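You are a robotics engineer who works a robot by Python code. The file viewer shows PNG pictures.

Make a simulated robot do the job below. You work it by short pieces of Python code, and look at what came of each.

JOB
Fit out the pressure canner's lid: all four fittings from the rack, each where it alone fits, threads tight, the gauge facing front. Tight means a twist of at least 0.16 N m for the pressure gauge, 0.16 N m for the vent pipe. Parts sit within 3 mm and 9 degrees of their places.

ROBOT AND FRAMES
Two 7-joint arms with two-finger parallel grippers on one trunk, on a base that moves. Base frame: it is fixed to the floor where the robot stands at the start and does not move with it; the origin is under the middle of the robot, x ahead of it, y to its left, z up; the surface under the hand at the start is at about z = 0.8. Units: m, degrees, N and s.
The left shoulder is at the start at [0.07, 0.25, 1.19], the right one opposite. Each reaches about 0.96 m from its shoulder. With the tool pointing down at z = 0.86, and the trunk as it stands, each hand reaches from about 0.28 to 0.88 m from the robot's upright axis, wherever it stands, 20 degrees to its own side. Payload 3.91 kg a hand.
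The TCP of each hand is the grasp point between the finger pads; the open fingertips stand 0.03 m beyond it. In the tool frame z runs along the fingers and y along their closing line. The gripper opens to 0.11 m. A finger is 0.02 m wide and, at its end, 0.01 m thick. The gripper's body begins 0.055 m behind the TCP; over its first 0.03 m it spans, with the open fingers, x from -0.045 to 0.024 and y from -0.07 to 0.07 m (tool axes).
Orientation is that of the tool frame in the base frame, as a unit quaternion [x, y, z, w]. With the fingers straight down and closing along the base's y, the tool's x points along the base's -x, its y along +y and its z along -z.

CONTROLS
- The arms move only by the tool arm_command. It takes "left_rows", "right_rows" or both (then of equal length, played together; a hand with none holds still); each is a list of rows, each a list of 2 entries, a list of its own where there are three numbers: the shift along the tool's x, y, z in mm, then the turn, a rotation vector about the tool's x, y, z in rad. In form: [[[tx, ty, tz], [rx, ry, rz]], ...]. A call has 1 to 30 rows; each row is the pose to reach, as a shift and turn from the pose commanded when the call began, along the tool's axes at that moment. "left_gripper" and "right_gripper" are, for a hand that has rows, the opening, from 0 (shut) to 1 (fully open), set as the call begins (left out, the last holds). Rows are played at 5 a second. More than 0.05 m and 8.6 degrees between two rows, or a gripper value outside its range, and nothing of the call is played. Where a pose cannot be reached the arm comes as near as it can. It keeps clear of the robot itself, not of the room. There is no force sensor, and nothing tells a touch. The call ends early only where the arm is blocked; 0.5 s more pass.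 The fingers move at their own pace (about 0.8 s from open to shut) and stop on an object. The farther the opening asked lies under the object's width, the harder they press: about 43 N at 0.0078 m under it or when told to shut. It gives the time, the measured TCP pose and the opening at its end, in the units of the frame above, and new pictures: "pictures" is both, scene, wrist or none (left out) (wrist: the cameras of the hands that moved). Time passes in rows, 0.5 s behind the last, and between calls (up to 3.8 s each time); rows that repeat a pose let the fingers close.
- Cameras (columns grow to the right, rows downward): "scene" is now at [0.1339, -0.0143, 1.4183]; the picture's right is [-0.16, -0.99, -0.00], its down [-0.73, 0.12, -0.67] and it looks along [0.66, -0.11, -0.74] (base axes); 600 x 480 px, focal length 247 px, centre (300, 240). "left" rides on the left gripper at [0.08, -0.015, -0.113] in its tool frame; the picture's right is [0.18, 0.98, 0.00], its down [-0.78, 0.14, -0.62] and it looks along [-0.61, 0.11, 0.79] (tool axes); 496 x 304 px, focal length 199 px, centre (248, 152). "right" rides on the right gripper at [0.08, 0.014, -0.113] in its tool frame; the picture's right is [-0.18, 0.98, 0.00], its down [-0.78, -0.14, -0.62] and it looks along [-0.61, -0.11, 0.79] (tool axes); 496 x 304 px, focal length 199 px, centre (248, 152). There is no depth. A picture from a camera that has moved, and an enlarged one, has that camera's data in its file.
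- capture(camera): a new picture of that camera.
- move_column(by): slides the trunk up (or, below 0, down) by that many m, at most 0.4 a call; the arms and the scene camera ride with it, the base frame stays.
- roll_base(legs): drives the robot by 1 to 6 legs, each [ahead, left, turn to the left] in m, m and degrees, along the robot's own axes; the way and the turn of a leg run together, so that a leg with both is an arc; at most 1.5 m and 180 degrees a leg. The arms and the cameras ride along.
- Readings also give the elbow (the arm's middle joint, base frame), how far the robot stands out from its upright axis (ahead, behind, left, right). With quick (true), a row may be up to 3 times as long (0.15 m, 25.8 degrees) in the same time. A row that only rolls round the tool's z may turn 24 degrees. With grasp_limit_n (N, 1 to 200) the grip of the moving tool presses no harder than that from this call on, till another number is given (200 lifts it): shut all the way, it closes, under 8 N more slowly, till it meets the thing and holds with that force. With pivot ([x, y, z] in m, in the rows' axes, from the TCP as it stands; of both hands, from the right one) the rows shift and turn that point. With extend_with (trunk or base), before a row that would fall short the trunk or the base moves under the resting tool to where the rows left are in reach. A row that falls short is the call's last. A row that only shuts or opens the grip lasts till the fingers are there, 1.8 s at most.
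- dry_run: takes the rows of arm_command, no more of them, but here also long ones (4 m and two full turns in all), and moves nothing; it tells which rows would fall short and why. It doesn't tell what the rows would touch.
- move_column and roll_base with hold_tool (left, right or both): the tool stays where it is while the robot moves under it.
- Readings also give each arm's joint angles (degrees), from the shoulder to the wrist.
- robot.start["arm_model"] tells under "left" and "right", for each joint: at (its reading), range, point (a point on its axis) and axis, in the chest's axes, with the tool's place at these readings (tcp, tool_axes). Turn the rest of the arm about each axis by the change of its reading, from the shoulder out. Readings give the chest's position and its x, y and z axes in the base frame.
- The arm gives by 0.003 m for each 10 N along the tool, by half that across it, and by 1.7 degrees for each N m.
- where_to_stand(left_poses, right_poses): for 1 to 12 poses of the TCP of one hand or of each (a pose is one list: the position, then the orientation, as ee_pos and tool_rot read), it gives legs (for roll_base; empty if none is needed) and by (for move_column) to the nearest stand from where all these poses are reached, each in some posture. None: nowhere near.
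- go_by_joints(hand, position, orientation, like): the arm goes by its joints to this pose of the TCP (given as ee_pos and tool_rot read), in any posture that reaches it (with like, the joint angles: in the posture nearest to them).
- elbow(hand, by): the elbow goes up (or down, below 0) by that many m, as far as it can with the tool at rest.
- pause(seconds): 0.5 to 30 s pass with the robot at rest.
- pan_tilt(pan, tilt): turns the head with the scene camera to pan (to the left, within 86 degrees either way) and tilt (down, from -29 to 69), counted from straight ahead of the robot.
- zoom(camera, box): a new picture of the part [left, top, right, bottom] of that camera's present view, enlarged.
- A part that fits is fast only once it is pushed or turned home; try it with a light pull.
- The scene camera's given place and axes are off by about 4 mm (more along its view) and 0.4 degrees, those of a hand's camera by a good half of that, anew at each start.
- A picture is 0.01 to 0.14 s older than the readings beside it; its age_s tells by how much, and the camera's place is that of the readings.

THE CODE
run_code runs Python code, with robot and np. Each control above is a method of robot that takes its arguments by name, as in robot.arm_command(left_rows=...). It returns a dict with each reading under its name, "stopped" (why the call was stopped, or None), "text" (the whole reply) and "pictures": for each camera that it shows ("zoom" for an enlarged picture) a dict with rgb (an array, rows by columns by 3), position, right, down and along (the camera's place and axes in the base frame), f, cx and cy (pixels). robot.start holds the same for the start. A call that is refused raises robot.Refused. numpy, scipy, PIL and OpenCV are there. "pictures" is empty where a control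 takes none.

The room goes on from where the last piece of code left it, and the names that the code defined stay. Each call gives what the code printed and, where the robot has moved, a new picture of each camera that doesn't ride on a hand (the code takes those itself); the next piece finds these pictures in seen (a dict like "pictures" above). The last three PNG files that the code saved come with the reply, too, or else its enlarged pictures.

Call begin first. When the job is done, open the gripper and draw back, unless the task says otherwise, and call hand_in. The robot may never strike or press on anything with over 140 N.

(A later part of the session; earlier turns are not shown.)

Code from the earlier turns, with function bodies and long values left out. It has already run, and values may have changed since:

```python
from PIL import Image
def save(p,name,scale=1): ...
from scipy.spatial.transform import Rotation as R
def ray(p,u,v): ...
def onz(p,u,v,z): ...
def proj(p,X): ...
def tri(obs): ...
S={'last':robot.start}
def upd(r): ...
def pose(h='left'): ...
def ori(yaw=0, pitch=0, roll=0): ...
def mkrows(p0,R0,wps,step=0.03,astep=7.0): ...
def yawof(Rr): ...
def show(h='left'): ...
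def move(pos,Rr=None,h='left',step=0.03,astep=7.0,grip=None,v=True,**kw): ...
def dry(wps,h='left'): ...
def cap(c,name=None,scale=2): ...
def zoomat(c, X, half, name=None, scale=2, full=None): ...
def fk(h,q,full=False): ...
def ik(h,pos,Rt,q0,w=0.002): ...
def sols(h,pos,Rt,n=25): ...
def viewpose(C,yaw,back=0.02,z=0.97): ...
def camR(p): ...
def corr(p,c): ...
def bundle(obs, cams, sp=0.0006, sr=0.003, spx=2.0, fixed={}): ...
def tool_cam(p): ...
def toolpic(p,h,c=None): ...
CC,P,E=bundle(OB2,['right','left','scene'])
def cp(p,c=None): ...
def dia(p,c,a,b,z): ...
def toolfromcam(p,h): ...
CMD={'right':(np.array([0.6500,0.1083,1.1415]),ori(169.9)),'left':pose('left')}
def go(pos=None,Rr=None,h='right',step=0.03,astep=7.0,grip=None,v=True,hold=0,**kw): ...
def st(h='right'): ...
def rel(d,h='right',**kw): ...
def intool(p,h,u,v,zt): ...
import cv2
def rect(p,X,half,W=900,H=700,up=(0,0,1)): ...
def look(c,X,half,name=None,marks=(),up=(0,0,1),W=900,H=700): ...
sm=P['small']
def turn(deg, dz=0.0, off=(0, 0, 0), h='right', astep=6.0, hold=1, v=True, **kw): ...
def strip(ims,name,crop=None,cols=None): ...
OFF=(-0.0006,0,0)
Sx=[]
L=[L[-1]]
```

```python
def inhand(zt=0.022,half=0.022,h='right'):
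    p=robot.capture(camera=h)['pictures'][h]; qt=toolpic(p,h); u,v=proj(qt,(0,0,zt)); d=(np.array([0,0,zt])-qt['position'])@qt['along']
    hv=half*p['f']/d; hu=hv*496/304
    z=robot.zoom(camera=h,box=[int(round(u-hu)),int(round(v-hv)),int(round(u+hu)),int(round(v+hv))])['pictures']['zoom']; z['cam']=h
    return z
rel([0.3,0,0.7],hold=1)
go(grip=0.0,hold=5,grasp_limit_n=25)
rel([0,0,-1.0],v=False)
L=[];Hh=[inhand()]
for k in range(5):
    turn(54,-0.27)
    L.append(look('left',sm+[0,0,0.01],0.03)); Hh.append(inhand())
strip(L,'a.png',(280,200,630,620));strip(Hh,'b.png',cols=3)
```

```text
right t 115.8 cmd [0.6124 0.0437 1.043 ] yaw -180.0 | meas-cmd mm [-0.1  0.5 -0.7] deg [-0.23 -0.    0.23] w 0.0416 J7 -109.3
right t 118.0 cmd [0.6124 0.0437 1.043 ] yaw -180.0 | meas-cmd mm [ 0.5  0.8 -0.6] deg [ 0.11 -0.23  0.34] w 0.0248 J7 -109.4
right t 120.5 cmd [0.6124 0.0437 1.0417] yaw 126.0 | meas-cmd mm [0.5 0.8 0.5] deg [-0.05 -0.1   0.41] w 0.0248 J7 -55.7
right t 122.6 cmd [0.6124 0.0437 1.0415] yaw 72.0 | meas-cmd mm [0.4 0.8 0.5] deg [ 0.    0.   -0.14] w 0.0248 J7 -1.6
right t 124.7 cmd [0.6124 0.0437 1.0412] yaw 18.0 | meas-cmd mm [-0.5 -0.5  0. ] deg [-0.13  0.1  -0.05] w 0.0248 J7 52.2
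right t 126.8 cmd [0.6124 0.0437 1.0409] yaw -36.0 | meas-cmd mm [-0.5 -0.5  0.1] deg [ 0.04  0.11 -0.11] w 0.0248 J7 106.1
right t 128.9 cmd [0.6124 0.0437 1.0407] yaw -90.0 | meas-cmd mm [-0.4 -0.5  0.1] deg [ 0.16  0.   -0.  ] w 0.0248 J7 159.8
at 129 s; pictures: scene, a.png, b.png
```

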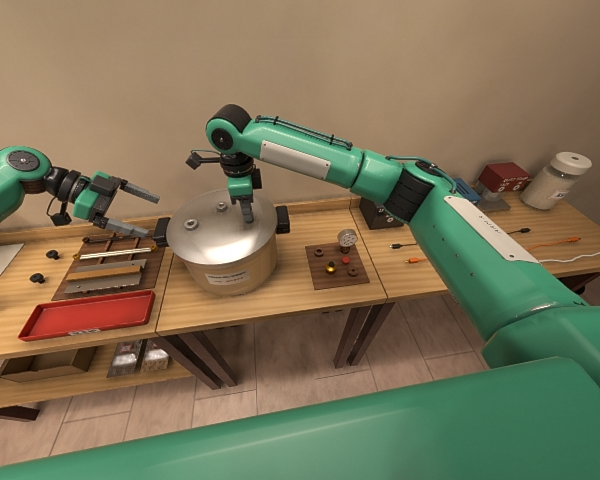

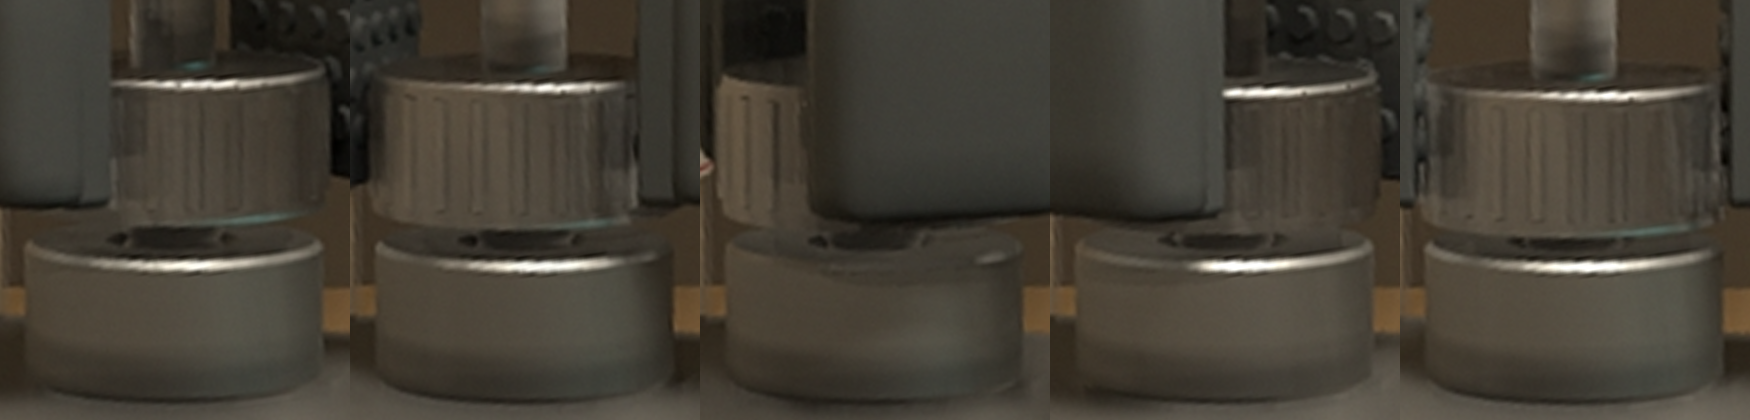

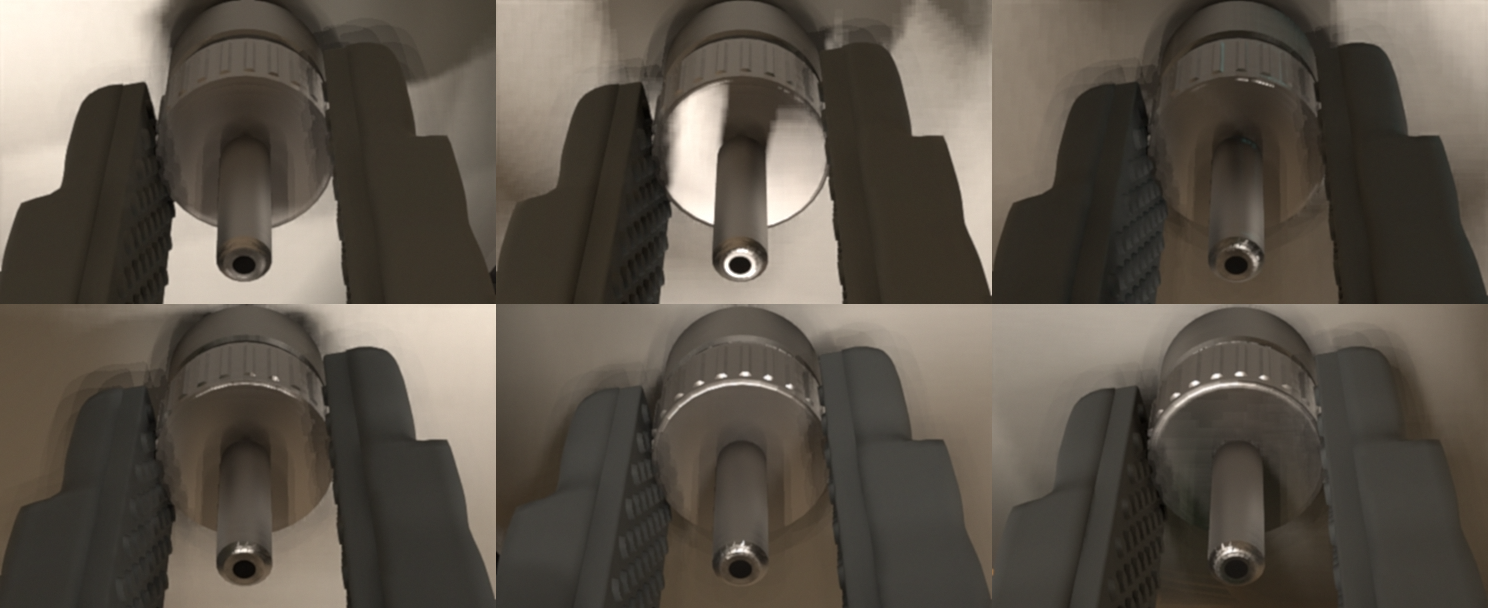

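```python
print(S['last']['right_joint angles'],S['last']['right_elbow'],S['last']['chest position'])
def rewind(deg=270,up=0.8,op=0.38):
    go(grip=op,hold=3,v=False)
    turn(-deg,up,astep=18,hold=1,v=False)
rewind(270,0.9)
go(grip=0.0,hold=5,grasp_limit_n=25)
rel([0,0,-0.8],v=False)
L=[];Hh=[inhand()]
for k in range(5):
    turn(54,-0.21)
    L.append(look('left',sm+[0,0,0.01],0.03)); Hh.append(inhand())
strip(L,'a.png',(280,200,630,620));strip(Hh,'b.png',cols=3)
print(S['last']['right_joint angles'],S['last']['right_elbow'],S['last']['chest position'])
```

```text
[81.0, 8.4, -73.2, 81.0, 78.3, -103.3, 159.8] [0.4642, -0.2909, 1.1498] [0.0043, 0.002, 1.2071]
right t 135.6 cmd [0.6124 0.0437 1.0416] yaw -180.0 | meas-cmd mm [ 0.2  1.1 -0.6] deg [ 0.23 -0.11  0.23] w 0.0247 J7 -109.5
right t 138.3 cmd [0.6124 0.0437 1.0405] yaw 126.0 | meas-cmd mm [0.1 1.1 0.3] deg [ 0.05 -0.15 -0.26] w 0.0247 J7 -55.1
right t 140.4 cmd [0.6124 0.0437 1.0403] yaw 72.0 | meas-cmd mm [0.  1.1 0.3] deg [-0.09 -0.07  0.18] w 0.0247 J7 -1.6
right t 142.5 cmd [0.6124 0.0437 1.0401] yaw 18.0 | meas-cmd mm [0.1 0.6 0.9] deg [-0.11 -0.02 -0.05] w 0.0247 J7 52.6
right t 144.6 cmd [0.6124 0.0437 1.0399] yaw -36.0 | meas-cmd mm [0.1 0.6 0.8] deg [ 0.04  0.11 -0.  ] w 0.0247 J7 106.3
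right t 146.7 cmd [0.6124 0.0437 1.0397] yaw -90.0 | meas-cmd mm [0.3 0.7 0.8] deg [0.08 0.08 0.16] w 0.0247 J7 159.8
[81.8, 8.5, -73.6, 80.9, 79.2, -103.3, 159.8] [0.4659, -0.2887, 1.1499] [0.0058, 0.0023, 1.2017]
at 147 s; pictures: scene, a.png, b.png
```

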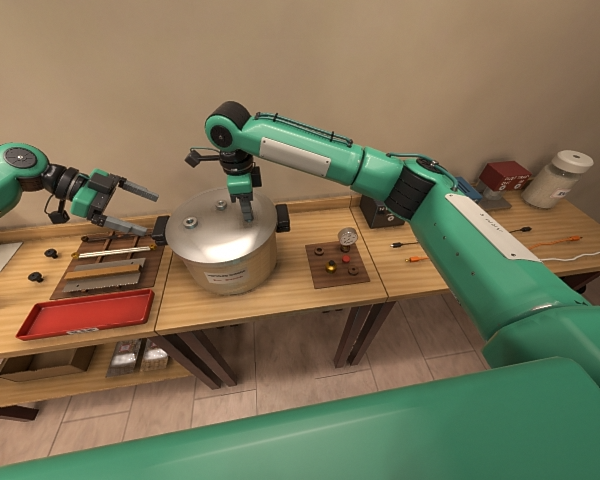

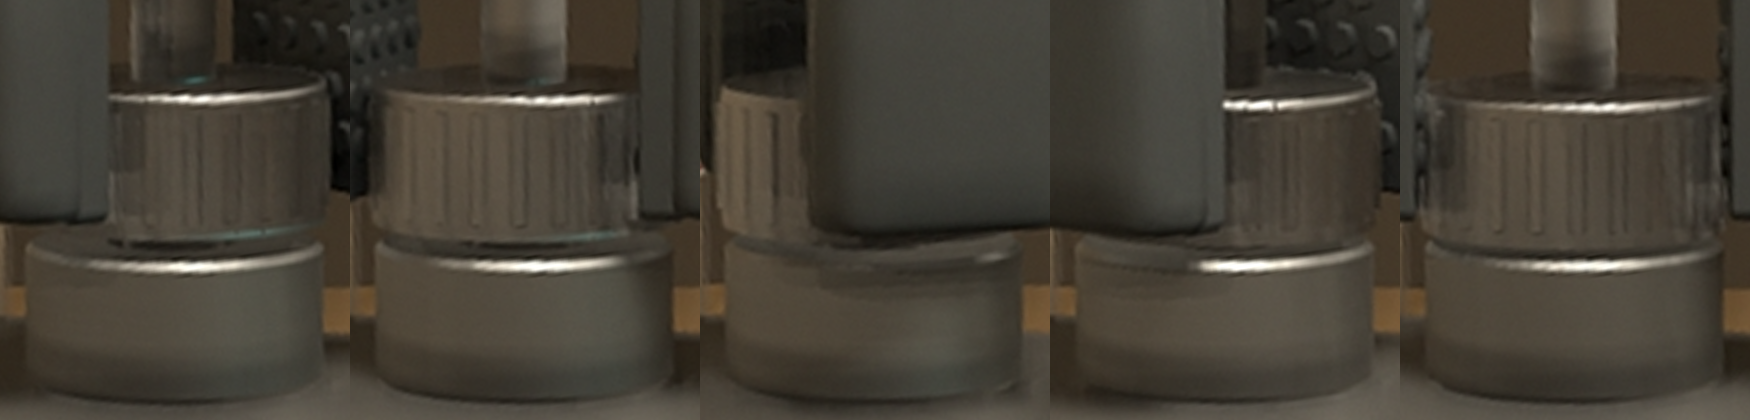

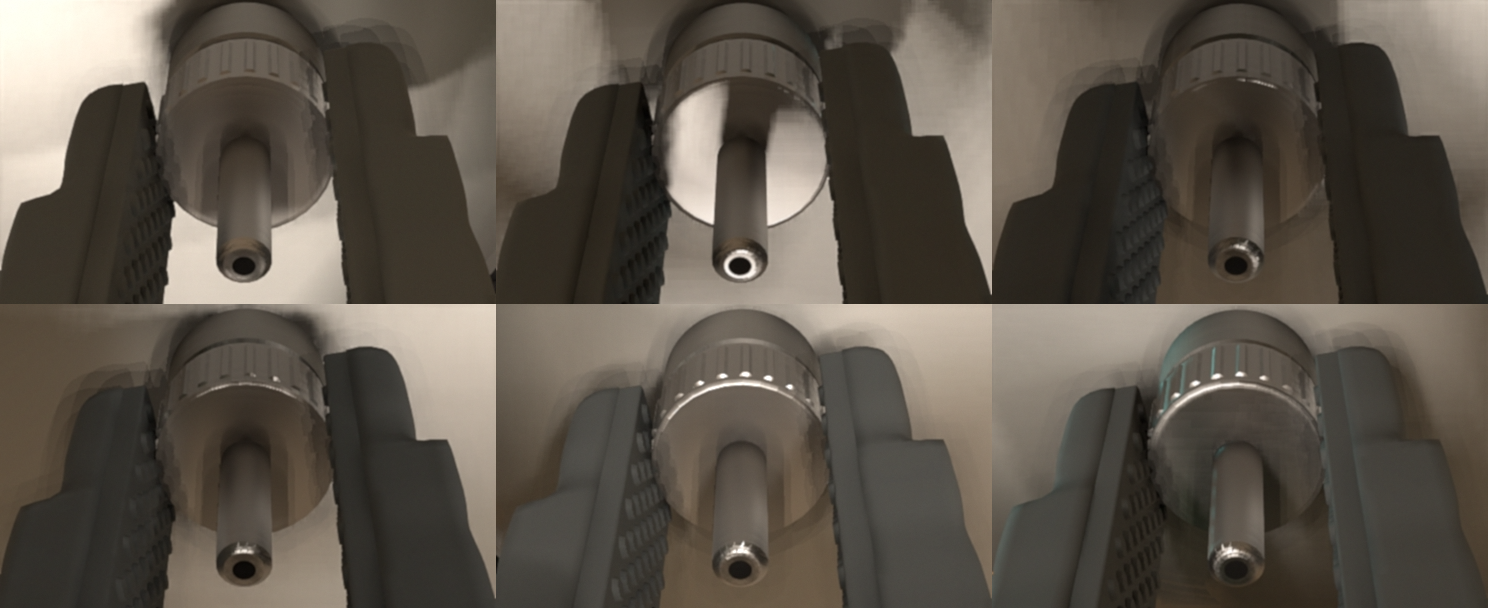

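```python
rewind(270,1.2)
go(grip=0.0,hold=5,grasp_limit_n=25)
rel([0,0,-0.6],v=False)
L=[];Hh=[inhand(0.025,0.014)]
for k in range(7):
    turn(25,-0.08,astep=5)
    L.append(look('left',sm+[0,0,0.01],0.03)); Hh.append(inhand(0.025,0.014))
strip(L,'a.png',(280,200,630,620),cols=4);strip(Hh,'b.png',(80,0,416,200),cols=4)
```

```text
right t 153.4 cmd [0.6124 0.0437 1.0409] yaw -180.0 | meas-cmd mm [-1.1  1.  -0.1] deg [-0.11  0.11  0.23] w 0.025 J7 -109.3
right t 155.3 cmd [0.6124 0.0437 1.0402] yaw 155.0 | meas-cmd mm [-0.1  0.3  1.9] deg [-0.   -0.    0.18] w 0.025 J7 -84.3
right t 156.6 cmd [0.6124 0.0437 1.0401] yaw 130.0 | meas-cmd mm [0.  0.4 1.9] deg [-0.   -0.   -0.05] w 0.025 J7 -59.2
right t 158.0 cmd [0.6124 0.0437 1.0401] yaw 105.0 | meas-cmd mm [0.2 0.4 1.8] deg [ 0.18 -0.14  0.11] w 0.025 J7 -34.4
right t 159.4 cmd [0.6124 0.0437 1.04  ] yaw 80.0 | meas-cmd mm [0.3 0.4 1.8] deg [ 0.32 -0.03  0.02] w 0.025 J7 -9.5
right t 160.8 cmd [0.6124 0.0437 1.0399] yaw 55.0 | meas-cmd mm [0.4 0.3 1.8] deg [ 0.36 -0.2  -0.08] w 0.025 J7 15.6
right t 162.1 cmd [0.6124 0.0437 1.0398] yaw 30.0 | meas-cmd mm [ 0.3  0.3 -0. ] deg [ 0.23 -0.41  0.02] w 0.025 J7 40.3
right t 163.5 cmd [0.6124 0.0437 1.0397] yaw 5.0 | meas-cmd mm [ 0.4  0.2 -0. ] deg [ 0.12 -0.11  0.16] w 0.025 J7 65.0
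at 164 s; pictures: scene, a.png, b.png
```

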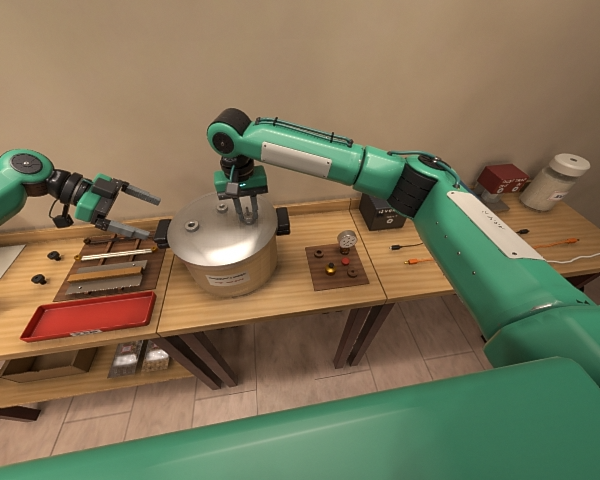

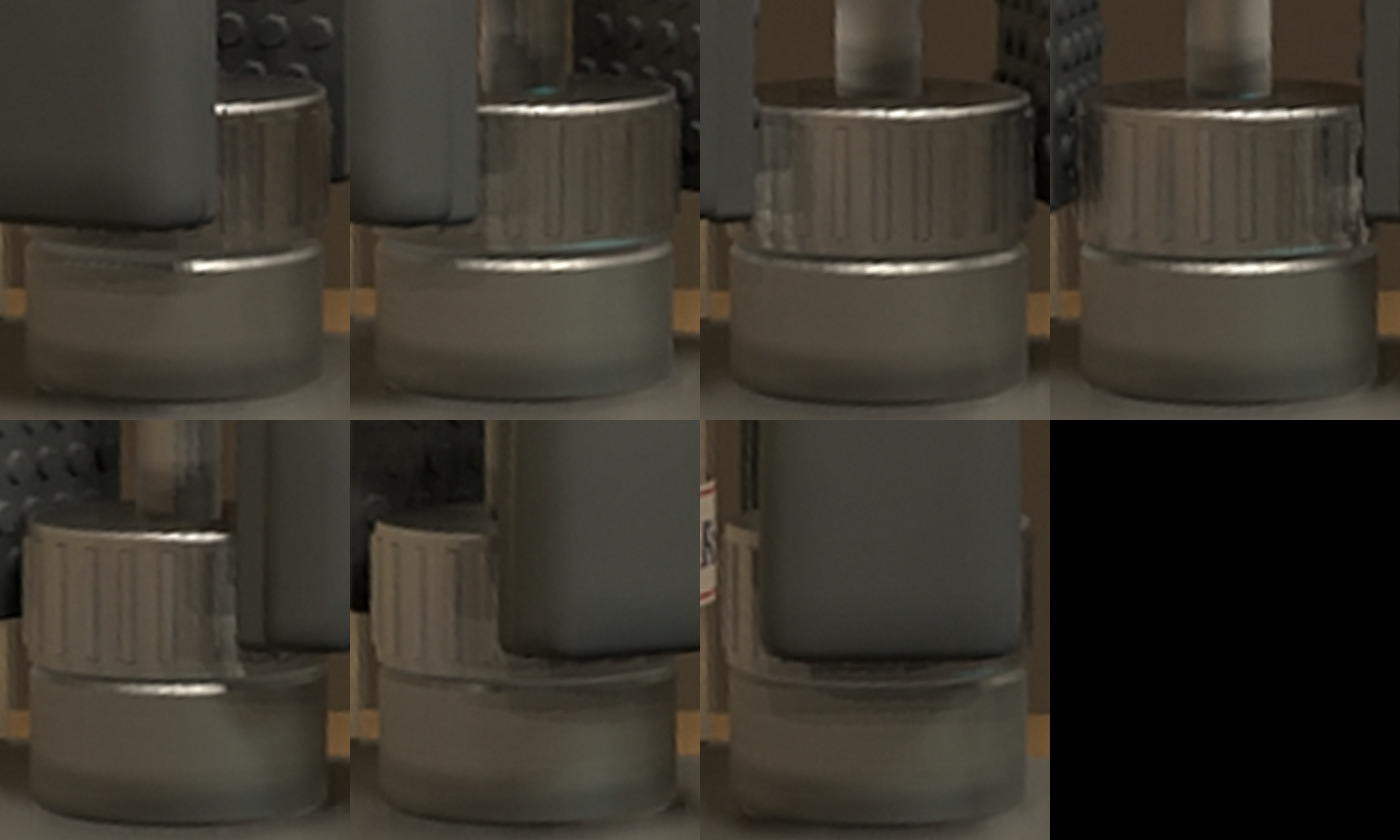

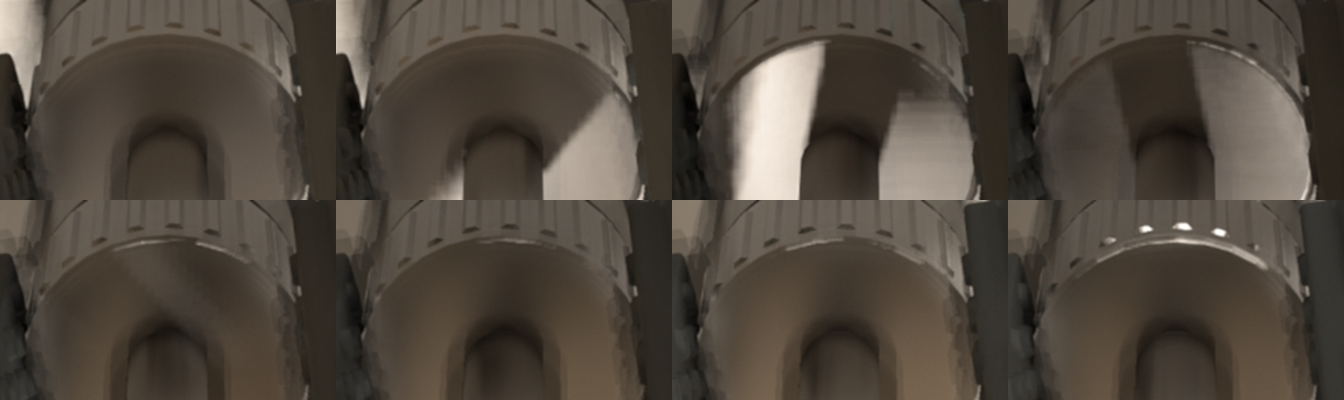

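```python
L=[];Hh=[Hh[-1]]
for k in range(4):
    turn(11,-0.03,astep=4)
    L.append(look('left',sm+[0,0,0.01],0.03)); Hh.append(inhand(0.025,0.014))
strip(L,'a.png',(280,200,630,620),cols=4);strip(Hh,'b.png',(80,0,416,120),cols=1)
Image.open('b.png').resize((672,1200),Image.LANCZOS).save('b.png')
```

```text
right t 164.4 cmd [0.6124 0.0437 1.0397] yaw -6.0 | meas-cmd mm [ 0.4  0.2 -0.1] deg [ 0.11 -0.01  0.16] w 0.025 J7 76.0
right t 165.3 cmd [0.6124 0.0437 1.0397] yaw -17.0 | meas-cmd mm [ 0.4  0.1 -0.1] deg [ 0.1  -0.13  0.09] w 0.025 J7 86.8
right t 166.2 cmd [0.6124 0.0437 1.0396] yaw -28.0 | meas-cmd mm [ 0.4  0.  -0. ] deg [ 0.08 -0.14  0.23] w 0.025 J7 97.7
right t 167.1 cmd [0.6124 0.0437 1.0396] yaw -39.0 | meas-cmd mm [ 0.3  0.  -0.1] deg [ 0.11 -0.04  0.21] w 0.025 J7 108.7
at 167 s; pictures: scene, a.png, b.png
```

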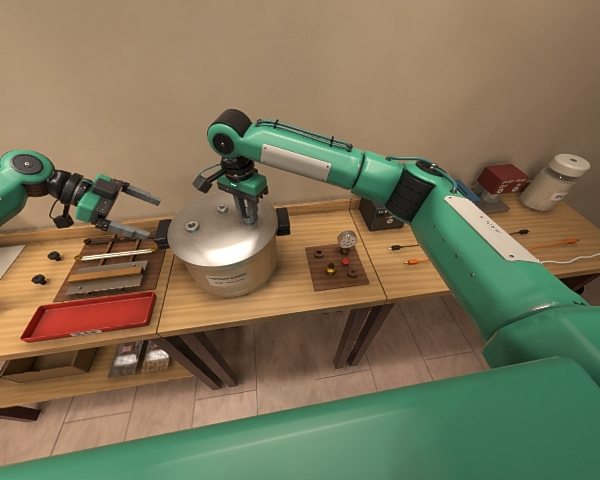

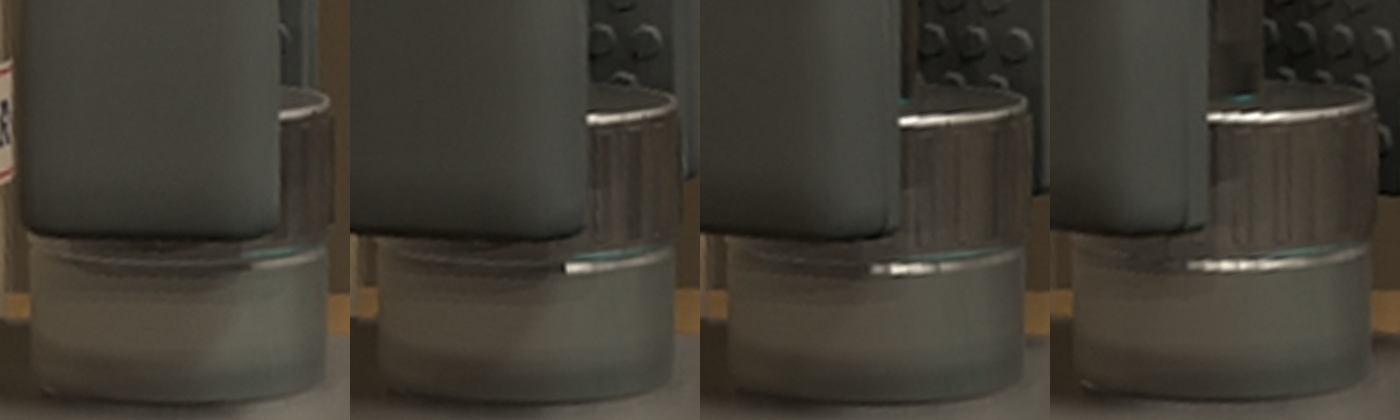

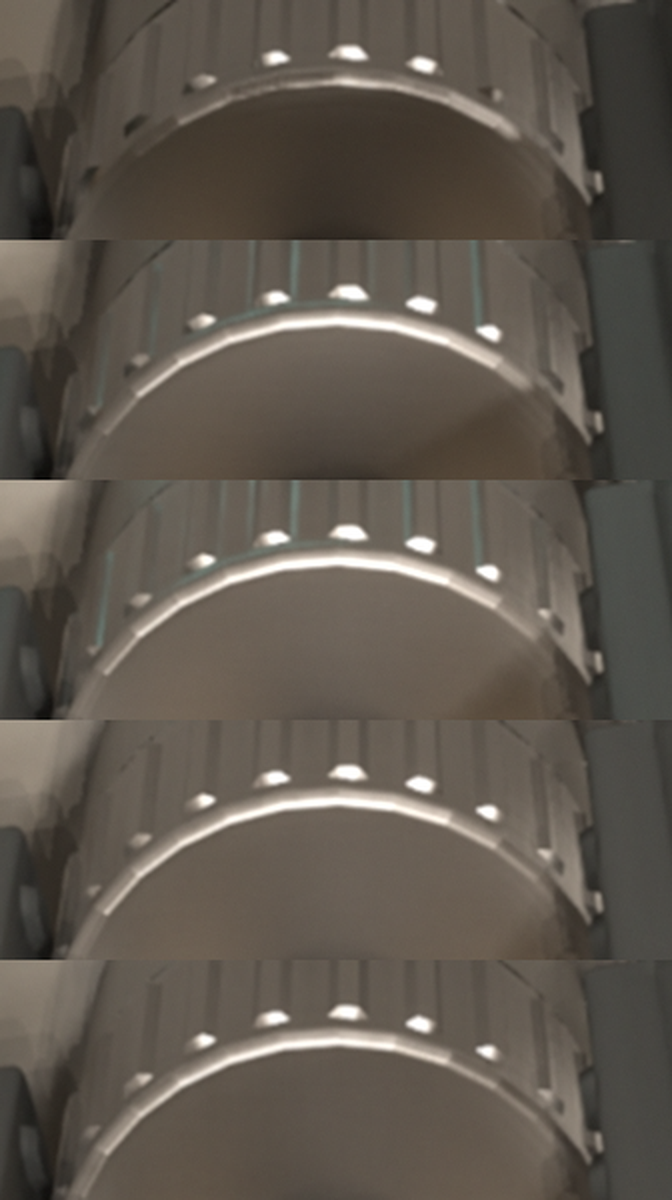

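```python
def potview(): return look('scene',P['big'],0.025,W=400,H=300)
L=[];Hh=[Hh[-1]];Pv=[potview()]
for k in range(4):
    turn(11,-0.02,astep=4)
    L.append(look('left',sm+[0,0,0.01],0.03)); Hh.append(inhand(0.025,0.014));Pv.append(potview())
strip(L,'a.png',(280,200,630,620),cols=4);strip(Hh,'b.png',(80,0,416,120),cols=1)
Image.open('b.png').resize((672,1200),Image.LANCZOS).save('b.png')
strip(Pv,'c.png',cols=1,crop=(0,50,400,280))
```

```text
right t 168.0 cmd [0.6124 0.0437 1.0396] yaw -50.0 | meas-cmd mm [ 0.3  0.  -0.1] deg [-0.05 -0.1  -0.05] w 0.025 J7 119.7
right t 168.9 cmd [0.6124 0.0437 1.0396] yaw -61.0 | meas-cmd mm [ 0.2 -0.1 -0.2] deg [ 0.1  -0.06  0.33] w 0.025 J7 130.3
right t 169.8 cmd [0.6124 0.0437 1.0396] yaw -72.0 | meas-cmd mm [ 0.2 -0.1 -0.2] deg [ 0.09 -0.07  0.39] w 0.025 J7 141.1
right t 170.8 cmd [0.6124 0.0437 1.0395] yaw -83.0 | meas-cmd mm [ 0.3 -0.7 -0.2] deg [-0.16 -0.01  0.06] w 0.0247 J7 152.3
at 171 s; pictures: scene, a.png, b.png, c.png
```

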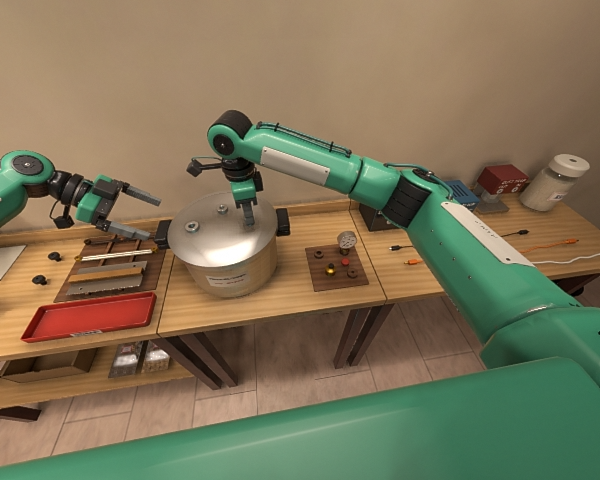

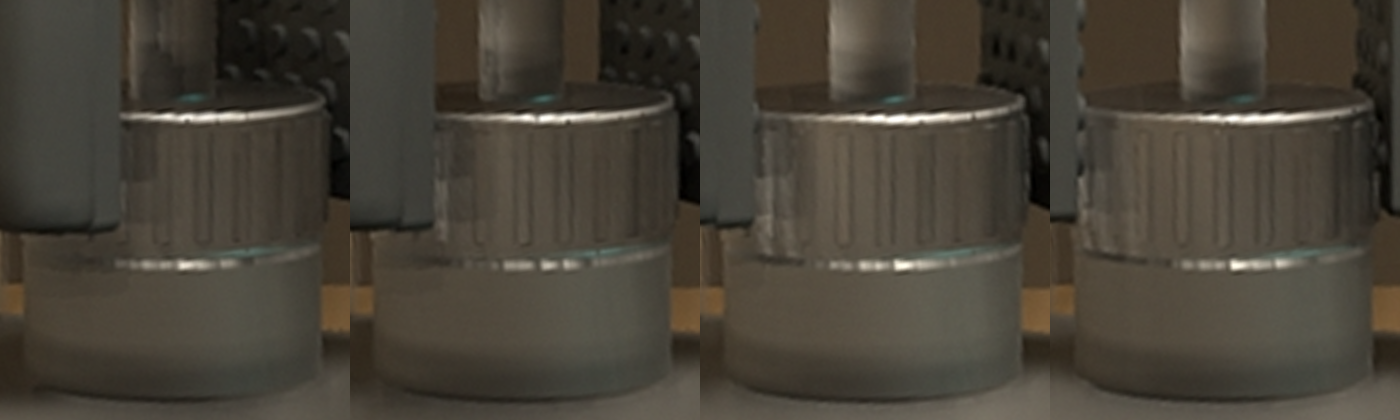

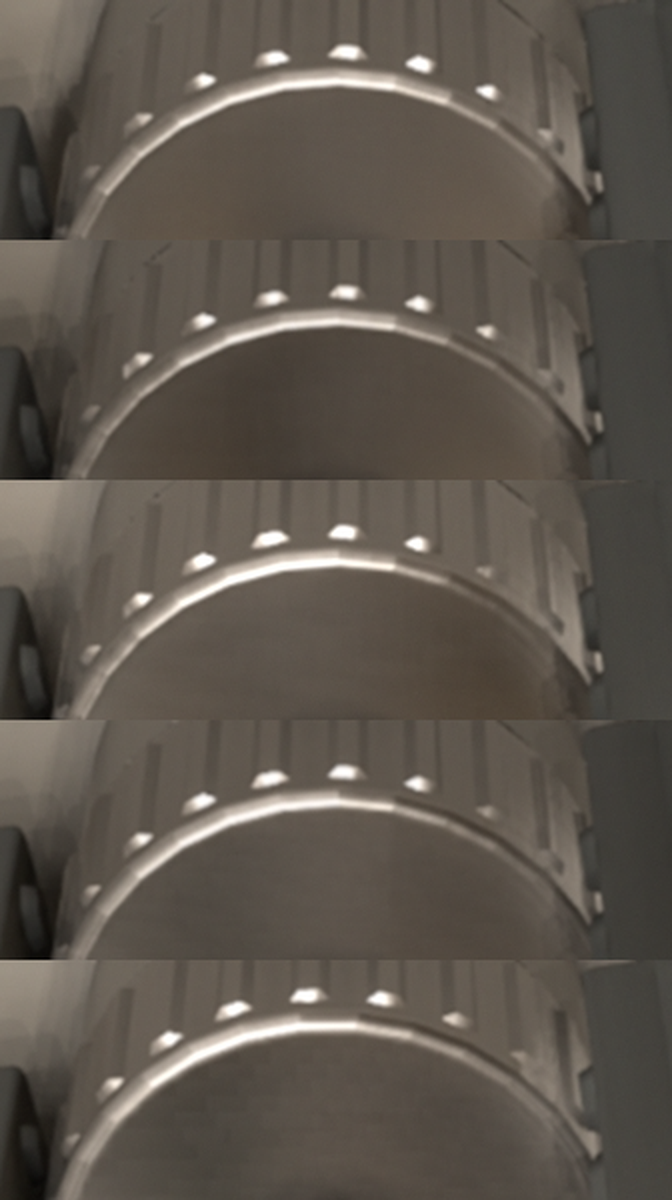

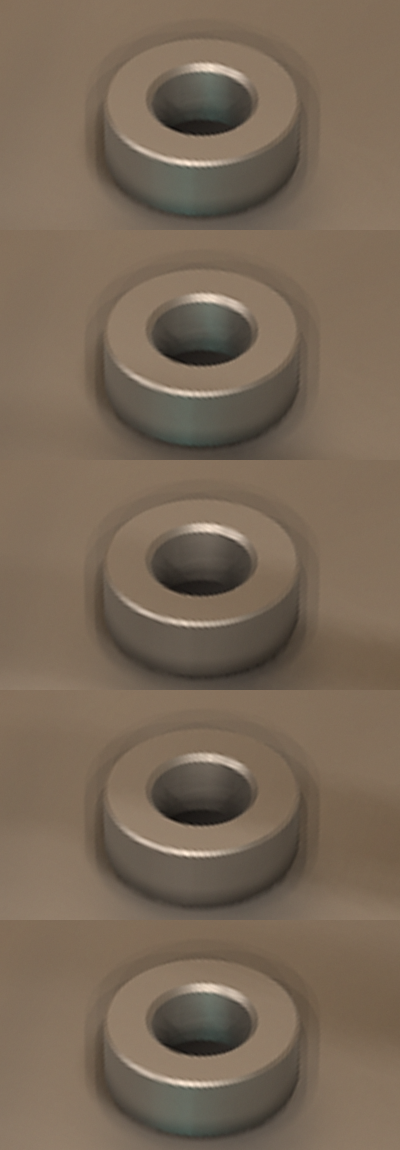

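```python
def bgpic(h='right',box=(100,0,396,130)):
    p=robot.zoom(camera=h,box=list(box))['pictures']['zoom'];p['cam']=h;return p
def yawcam(p,h='right'): return yawof(toolfromcam(p,h)[1])
f1=cap('right'); g1=bgpic(box=(0,0,160,98)); g1b=bgpic(box=(336,0,496,98))
j1=S['last']['right_joint angles']
go(grip=0.30,hold=4)
f2=cap('right'); g2=bgpic(box=(0,0,160,98)); g2b=bgpic(box=(336,0,496,98))
print(yawcam(f1),yawcam(f2),j1,S['last']['right_joint angles'])
strip([f1,f2],'a.png');strip([g1,g1b,g2,g2b],'b.png',cols=2)
def shift(a,b):
    A=cv2.cvtColor(a['rgb'],cv2.COLOR_RGB2GRAY).astype(np.float32);Bq=cv2.cvtColor(b['rgb'],cv2.COLOR_RGB2GRAY).astype(np.float32)
    return cv2.phaseCorrelate(A,Bq,cv2.createHanningWindow(A.shape[::-1],cv2.CV_32F))
print(shift(g1,g2),shift(g1b,g2b),g1['f'])
```

```text
right t 172.1 cmd [0.6124 0.0437 1.0395] yaw -83.0 | meas-cmd mm [ 0.1 -0.2 -0.4] deg [-0.09  0.08  0.06] w 0.0327 J7 152.2
-82.86290242633295 -82.8131855879275 [78.8, 8.2, -71.7, 81.2, 75.8, -104.3, 152.3] [78.8, 8.1, -71.8, 81.1, 75.8, -104.3, 152.2]
((0.6348870796890651, 0.19856161402563544), 0.8899431793212891) ((1.5240498250685448, 1.8652751497636189), 0.5418710409164429) 616.3
at 172 s; pictures: scene, a.png, b.png
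```

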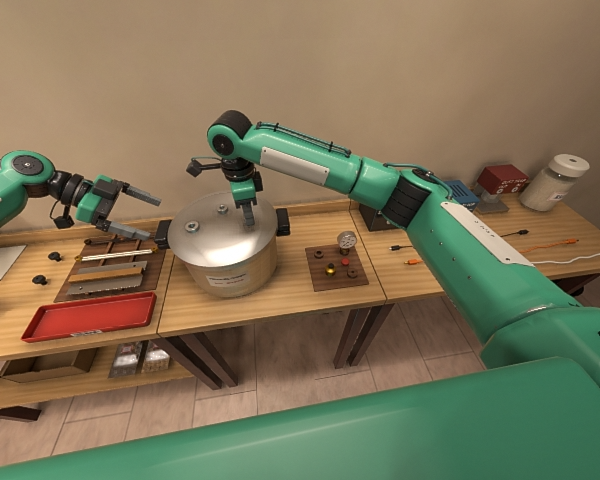

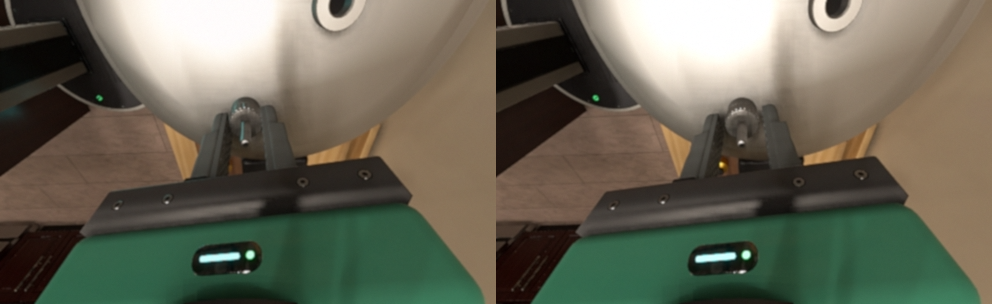

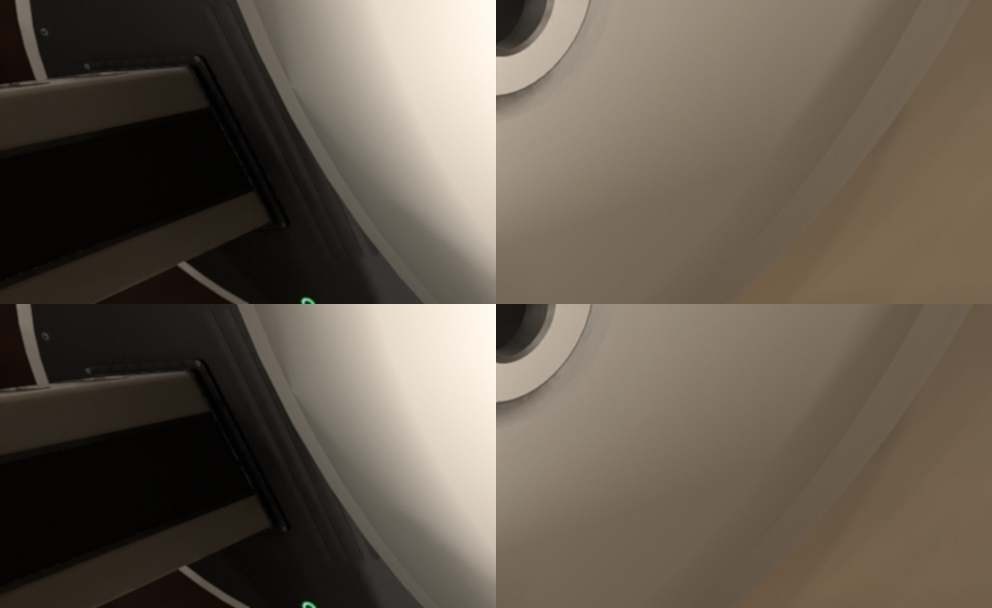

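```python
go(grip=0.38,hold=2,v=False)
turn(-99,0.3,astep=12,hold=2)
go(grip=0.0,hold=5,grasp_limit_n=200)
Hh=[inhand(0.025,0.014)];Pv=[potview()]
print('lag',yawcam(Hh[-1])-yawof(CMD['right'][1]))
for k in range(5):
    turn(6,0,astep=3)
    Hh.append(inhand(0.025,0.014));Pv.append(potview())
    print('lag',yawcam(Hh[-1])-yawof(CMD['right'][1]))
strip(Hh,'b.png',(80,0,416,100),cols=1)
Image.open('b.png').resize((672,1200),Image.LANCZOS).save('b.png')
strip(Pv,'c.png',cols=1,crop=(0,70,400,270))
```

```text
right t 175.5 cmd [0.6124 0.0437 1.0398] yaw 16.0 | meas-cmd mm [-0.7  0.3 -0.1] deg [ 0.23  0.03 -0.02] w 0.0416 J7 54.3
right t 177.0 cmd [0.6124 0.0437 1.0398] yaw 16.0 | meas-cmd mm [-0.9  0.4 -0.2] deg [ 0.24 -0.08 -0.13] w 0.0245 J7 54.5
lag -0.0891535888838142
right t 177.7 cmd [0.6124 0.0437 1.0398] yaw 10.0 | meas-cmd mm [-0.9  0.5 -0.2] deg [ 0.12 -0.1   0.55] w 0.0245 J7 59.8
lag 0.6458704101138704
right t 178.5 cmd [0.6124 0.0437 1.0398] yaw 4.0 | meas-cmd mm [-0.8  0.6 -0.2] deg [0.   0.   0.47] w 0.0245 J7 65.8
lag 0.5340604945360719
right t 179.1 cmd [0.6124 0.0437 1.0398] yaw -2.0 | meas-cmd mm [-1.1  0.6 -0.2] deg [0.   0.11 0.62] w 0.0245 J7 71.5
lag 0.5668102756234676
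right t 179.8 cmd [0.6124 0.0437 1.0398] yaw -8.0 | meas-cmd mm [-0.7  0.7 -0.2] deg [-0.02 -0.34  0.43] w 0.0244 J7 77.8
lag 0.39485753564773596
right t 180.5 cmd [0.6124 0.0437 1.0398] yaw -14.0 | meas-cmd mm [-0.8  0.7 -0.1] deg [0.   0.   0.79] w 0.0243 J7 83.2
lag 1.0187500791072495
at 181 s; pictures: scene, b.png, c.png
```

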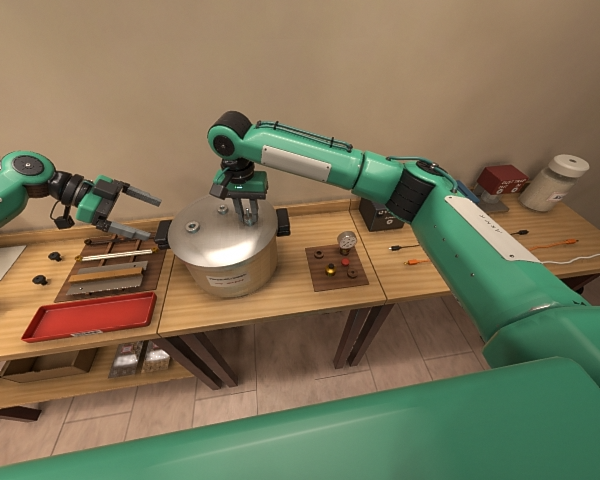

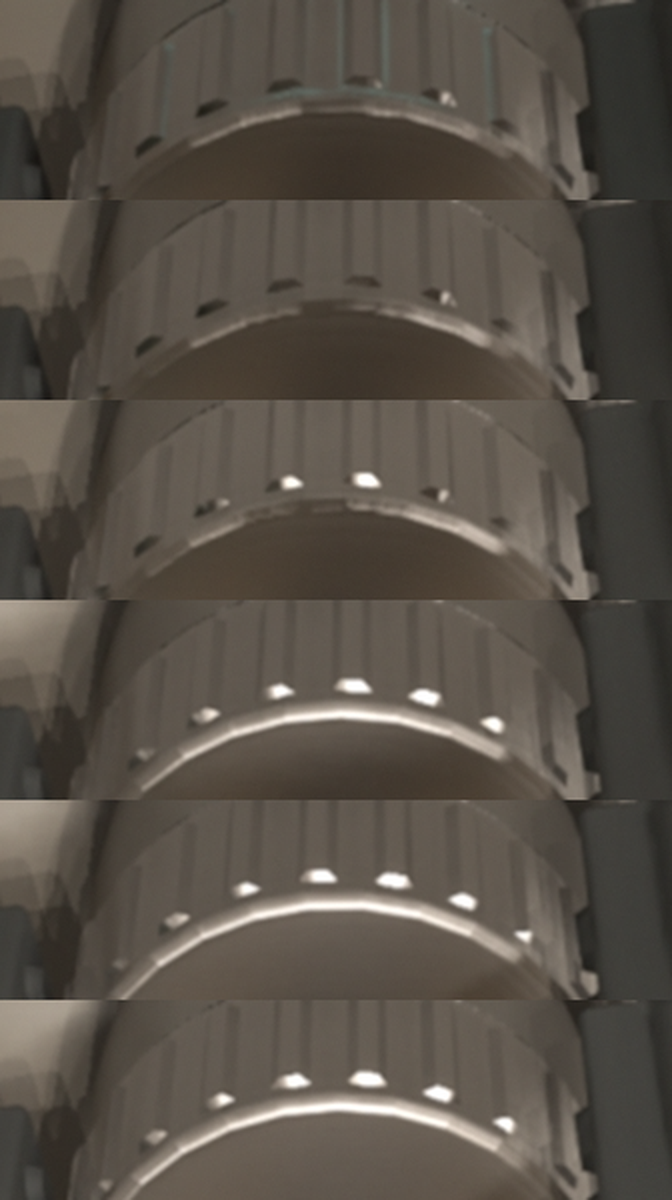

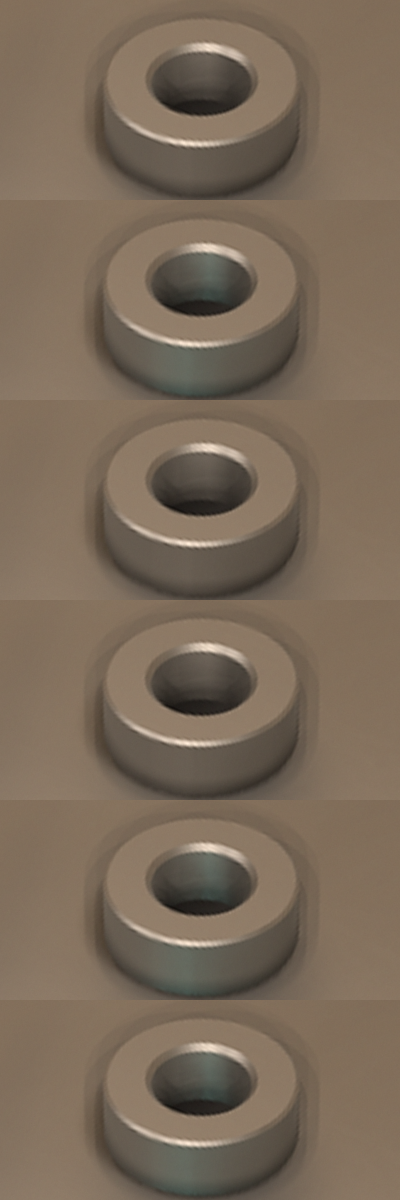

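```python
go(grip=0.40,hold=3)
rel([0,0,70],step=0.02)
a=look('left',sm+[0,0,0.02],0.035,'a.png')
rd=P['red']
go([0.58,-0.1,1.12],ori(90))
go([rd[0],rd[1],1.08],ori(180))
print(S['last']['right_joint angles'],S['last']['right_elbow'])
go([rd[0],rd[1],0.90],ori(180),grip=0.32,hold=2)
print(S['last']['right_joint angles'],S['last']['right_elbow'])
b=zoomat('right',rd+[0,0,0.01],0.05,'b.png')
c=look('scene',rd+[0,0,0.04],0.08,'c.png')
print(proj(cp(b),rd)*2)
```

```text
right t 181.7 cmd [0.6124 0.0437 1.0398] yaw -14.0 | meas-cmd mm [-0.9 -0.1 -0.1] deg [-0.01 -0.11 -0.01] w 0.0441 J7 84.1
right t 183.0 cmd [0.6124 0.0437 1.1098] yaw -14.0 | meas-cmd mm [-1.  -0.1 -0.1] deg [-0.01 -0.11 -0.01] w 0.0441 J7 84.4
right t 186.4 cmd [ 0.58 -0.1   1.12] yaw 90.0 | meas-cmd mm [-1.6  0.6 -0.1] deg [ 0.24 -0.08  0.4 ] w 0.0441 J7 -21.0
right t 189.4 cmd [ 0.5709 -0.2279  1.08  ] yaw -180.0 | meas-cmd mm [-0.3  1.4  0.8] deg [-0.11 -0.   -0.11] w 0.0441 J7 -121.4
[80.1, 44.9, -67.7, 105.3, 86.7, -106.4, -121.4] [0.3609, -0.5186, 1.1673]
right t 191.4 cmd [ 0.5709 -0.2279  0.9   ] yaw 180.0 | meas-cmd mm [-1.4 -0.5 -1.7] deg [-0.11  0.    0.  ] w 0.0353 J7 -124.3
[66.8, 45.8, -77.5, 103.0, 73.1, -89.3, -124.3] [0.3395, -0.5208, 1.0989]
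[485.9149 259.4432]
at 191 s; pictures: scene, a.png, b.png, c.png
```

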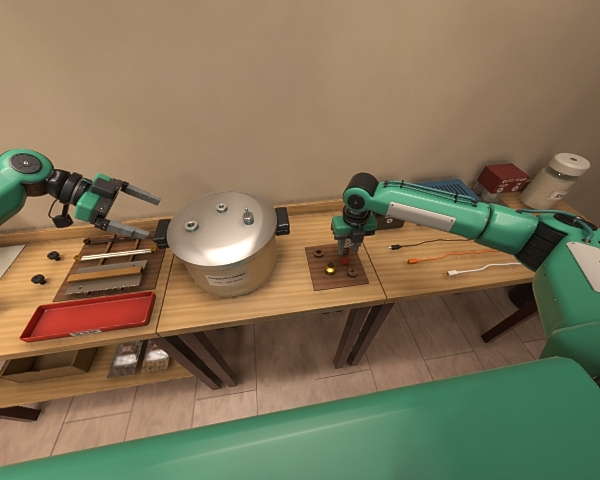

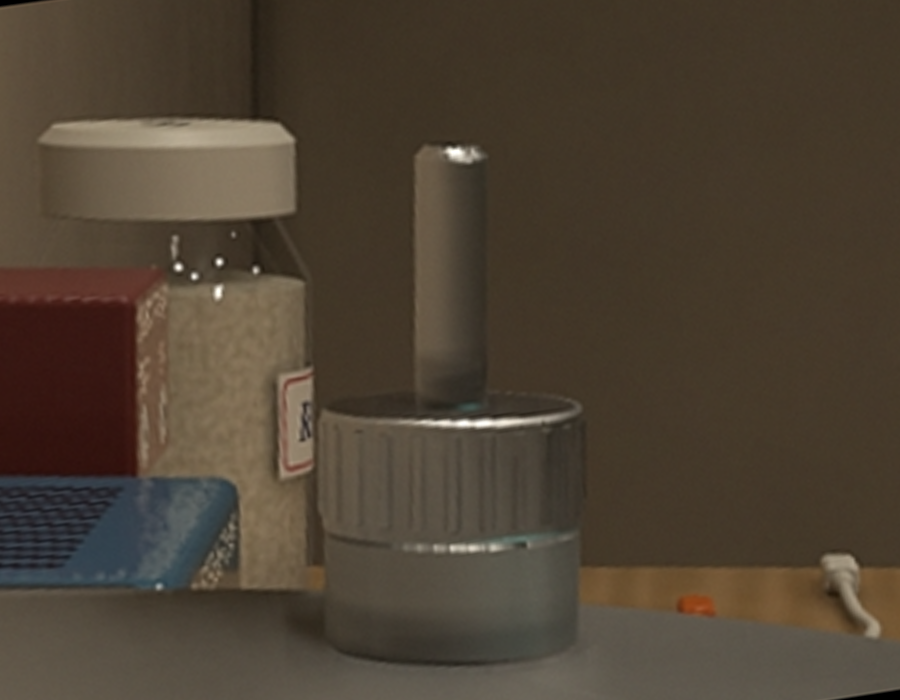

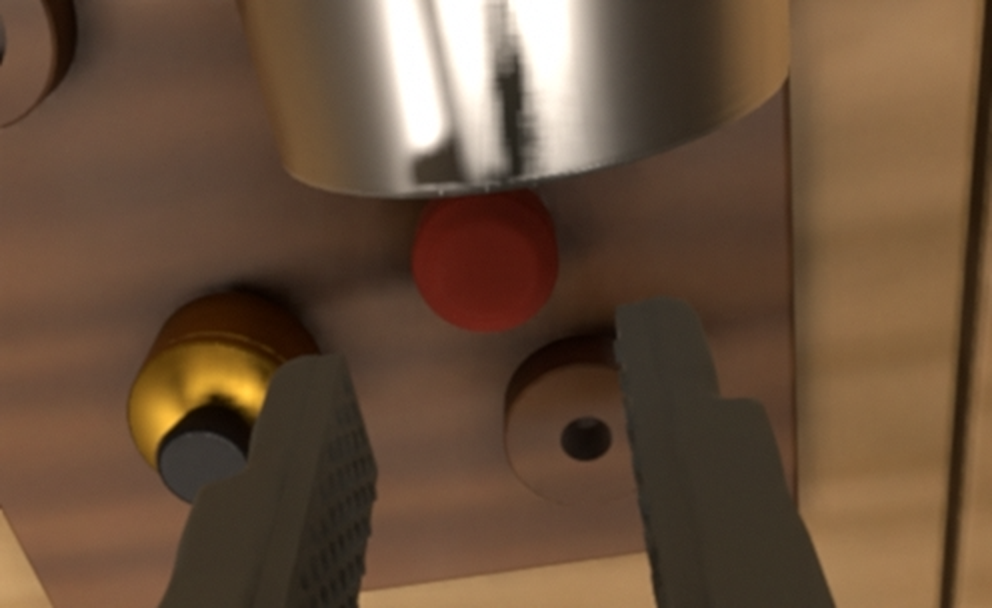

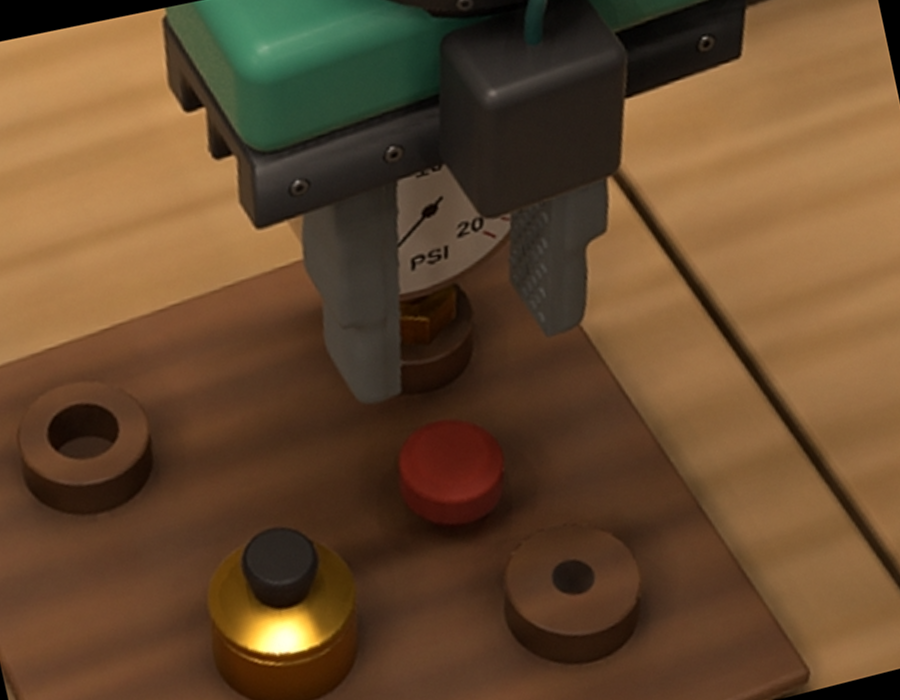

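```python
go([rd[0]-0.0005,rd[1],0.862],ori(180),step=0.008,hold=2)
a=zoomat('right',rd+[0,0,0.005],0.03,'a.png')
c=look('scene',rd+[0,0,0.04],0.07,'c.png')
qt=toolpic(a,'right'); print(proj(qt,(0,0,0.861-rd[2]))*2)
```

```text
right t 192.9 cmd [ 0.5704 -0.2279  0.862 ] yaw 180.0 | meas-cmd mm [ 0.4 -0.6  1.1] deg [-0.11  0.    0.  ] w 0.0353 J7 -125.1
[492.0503 265.3027]
at 193 s; pictures: scene, a.png, c.png
```

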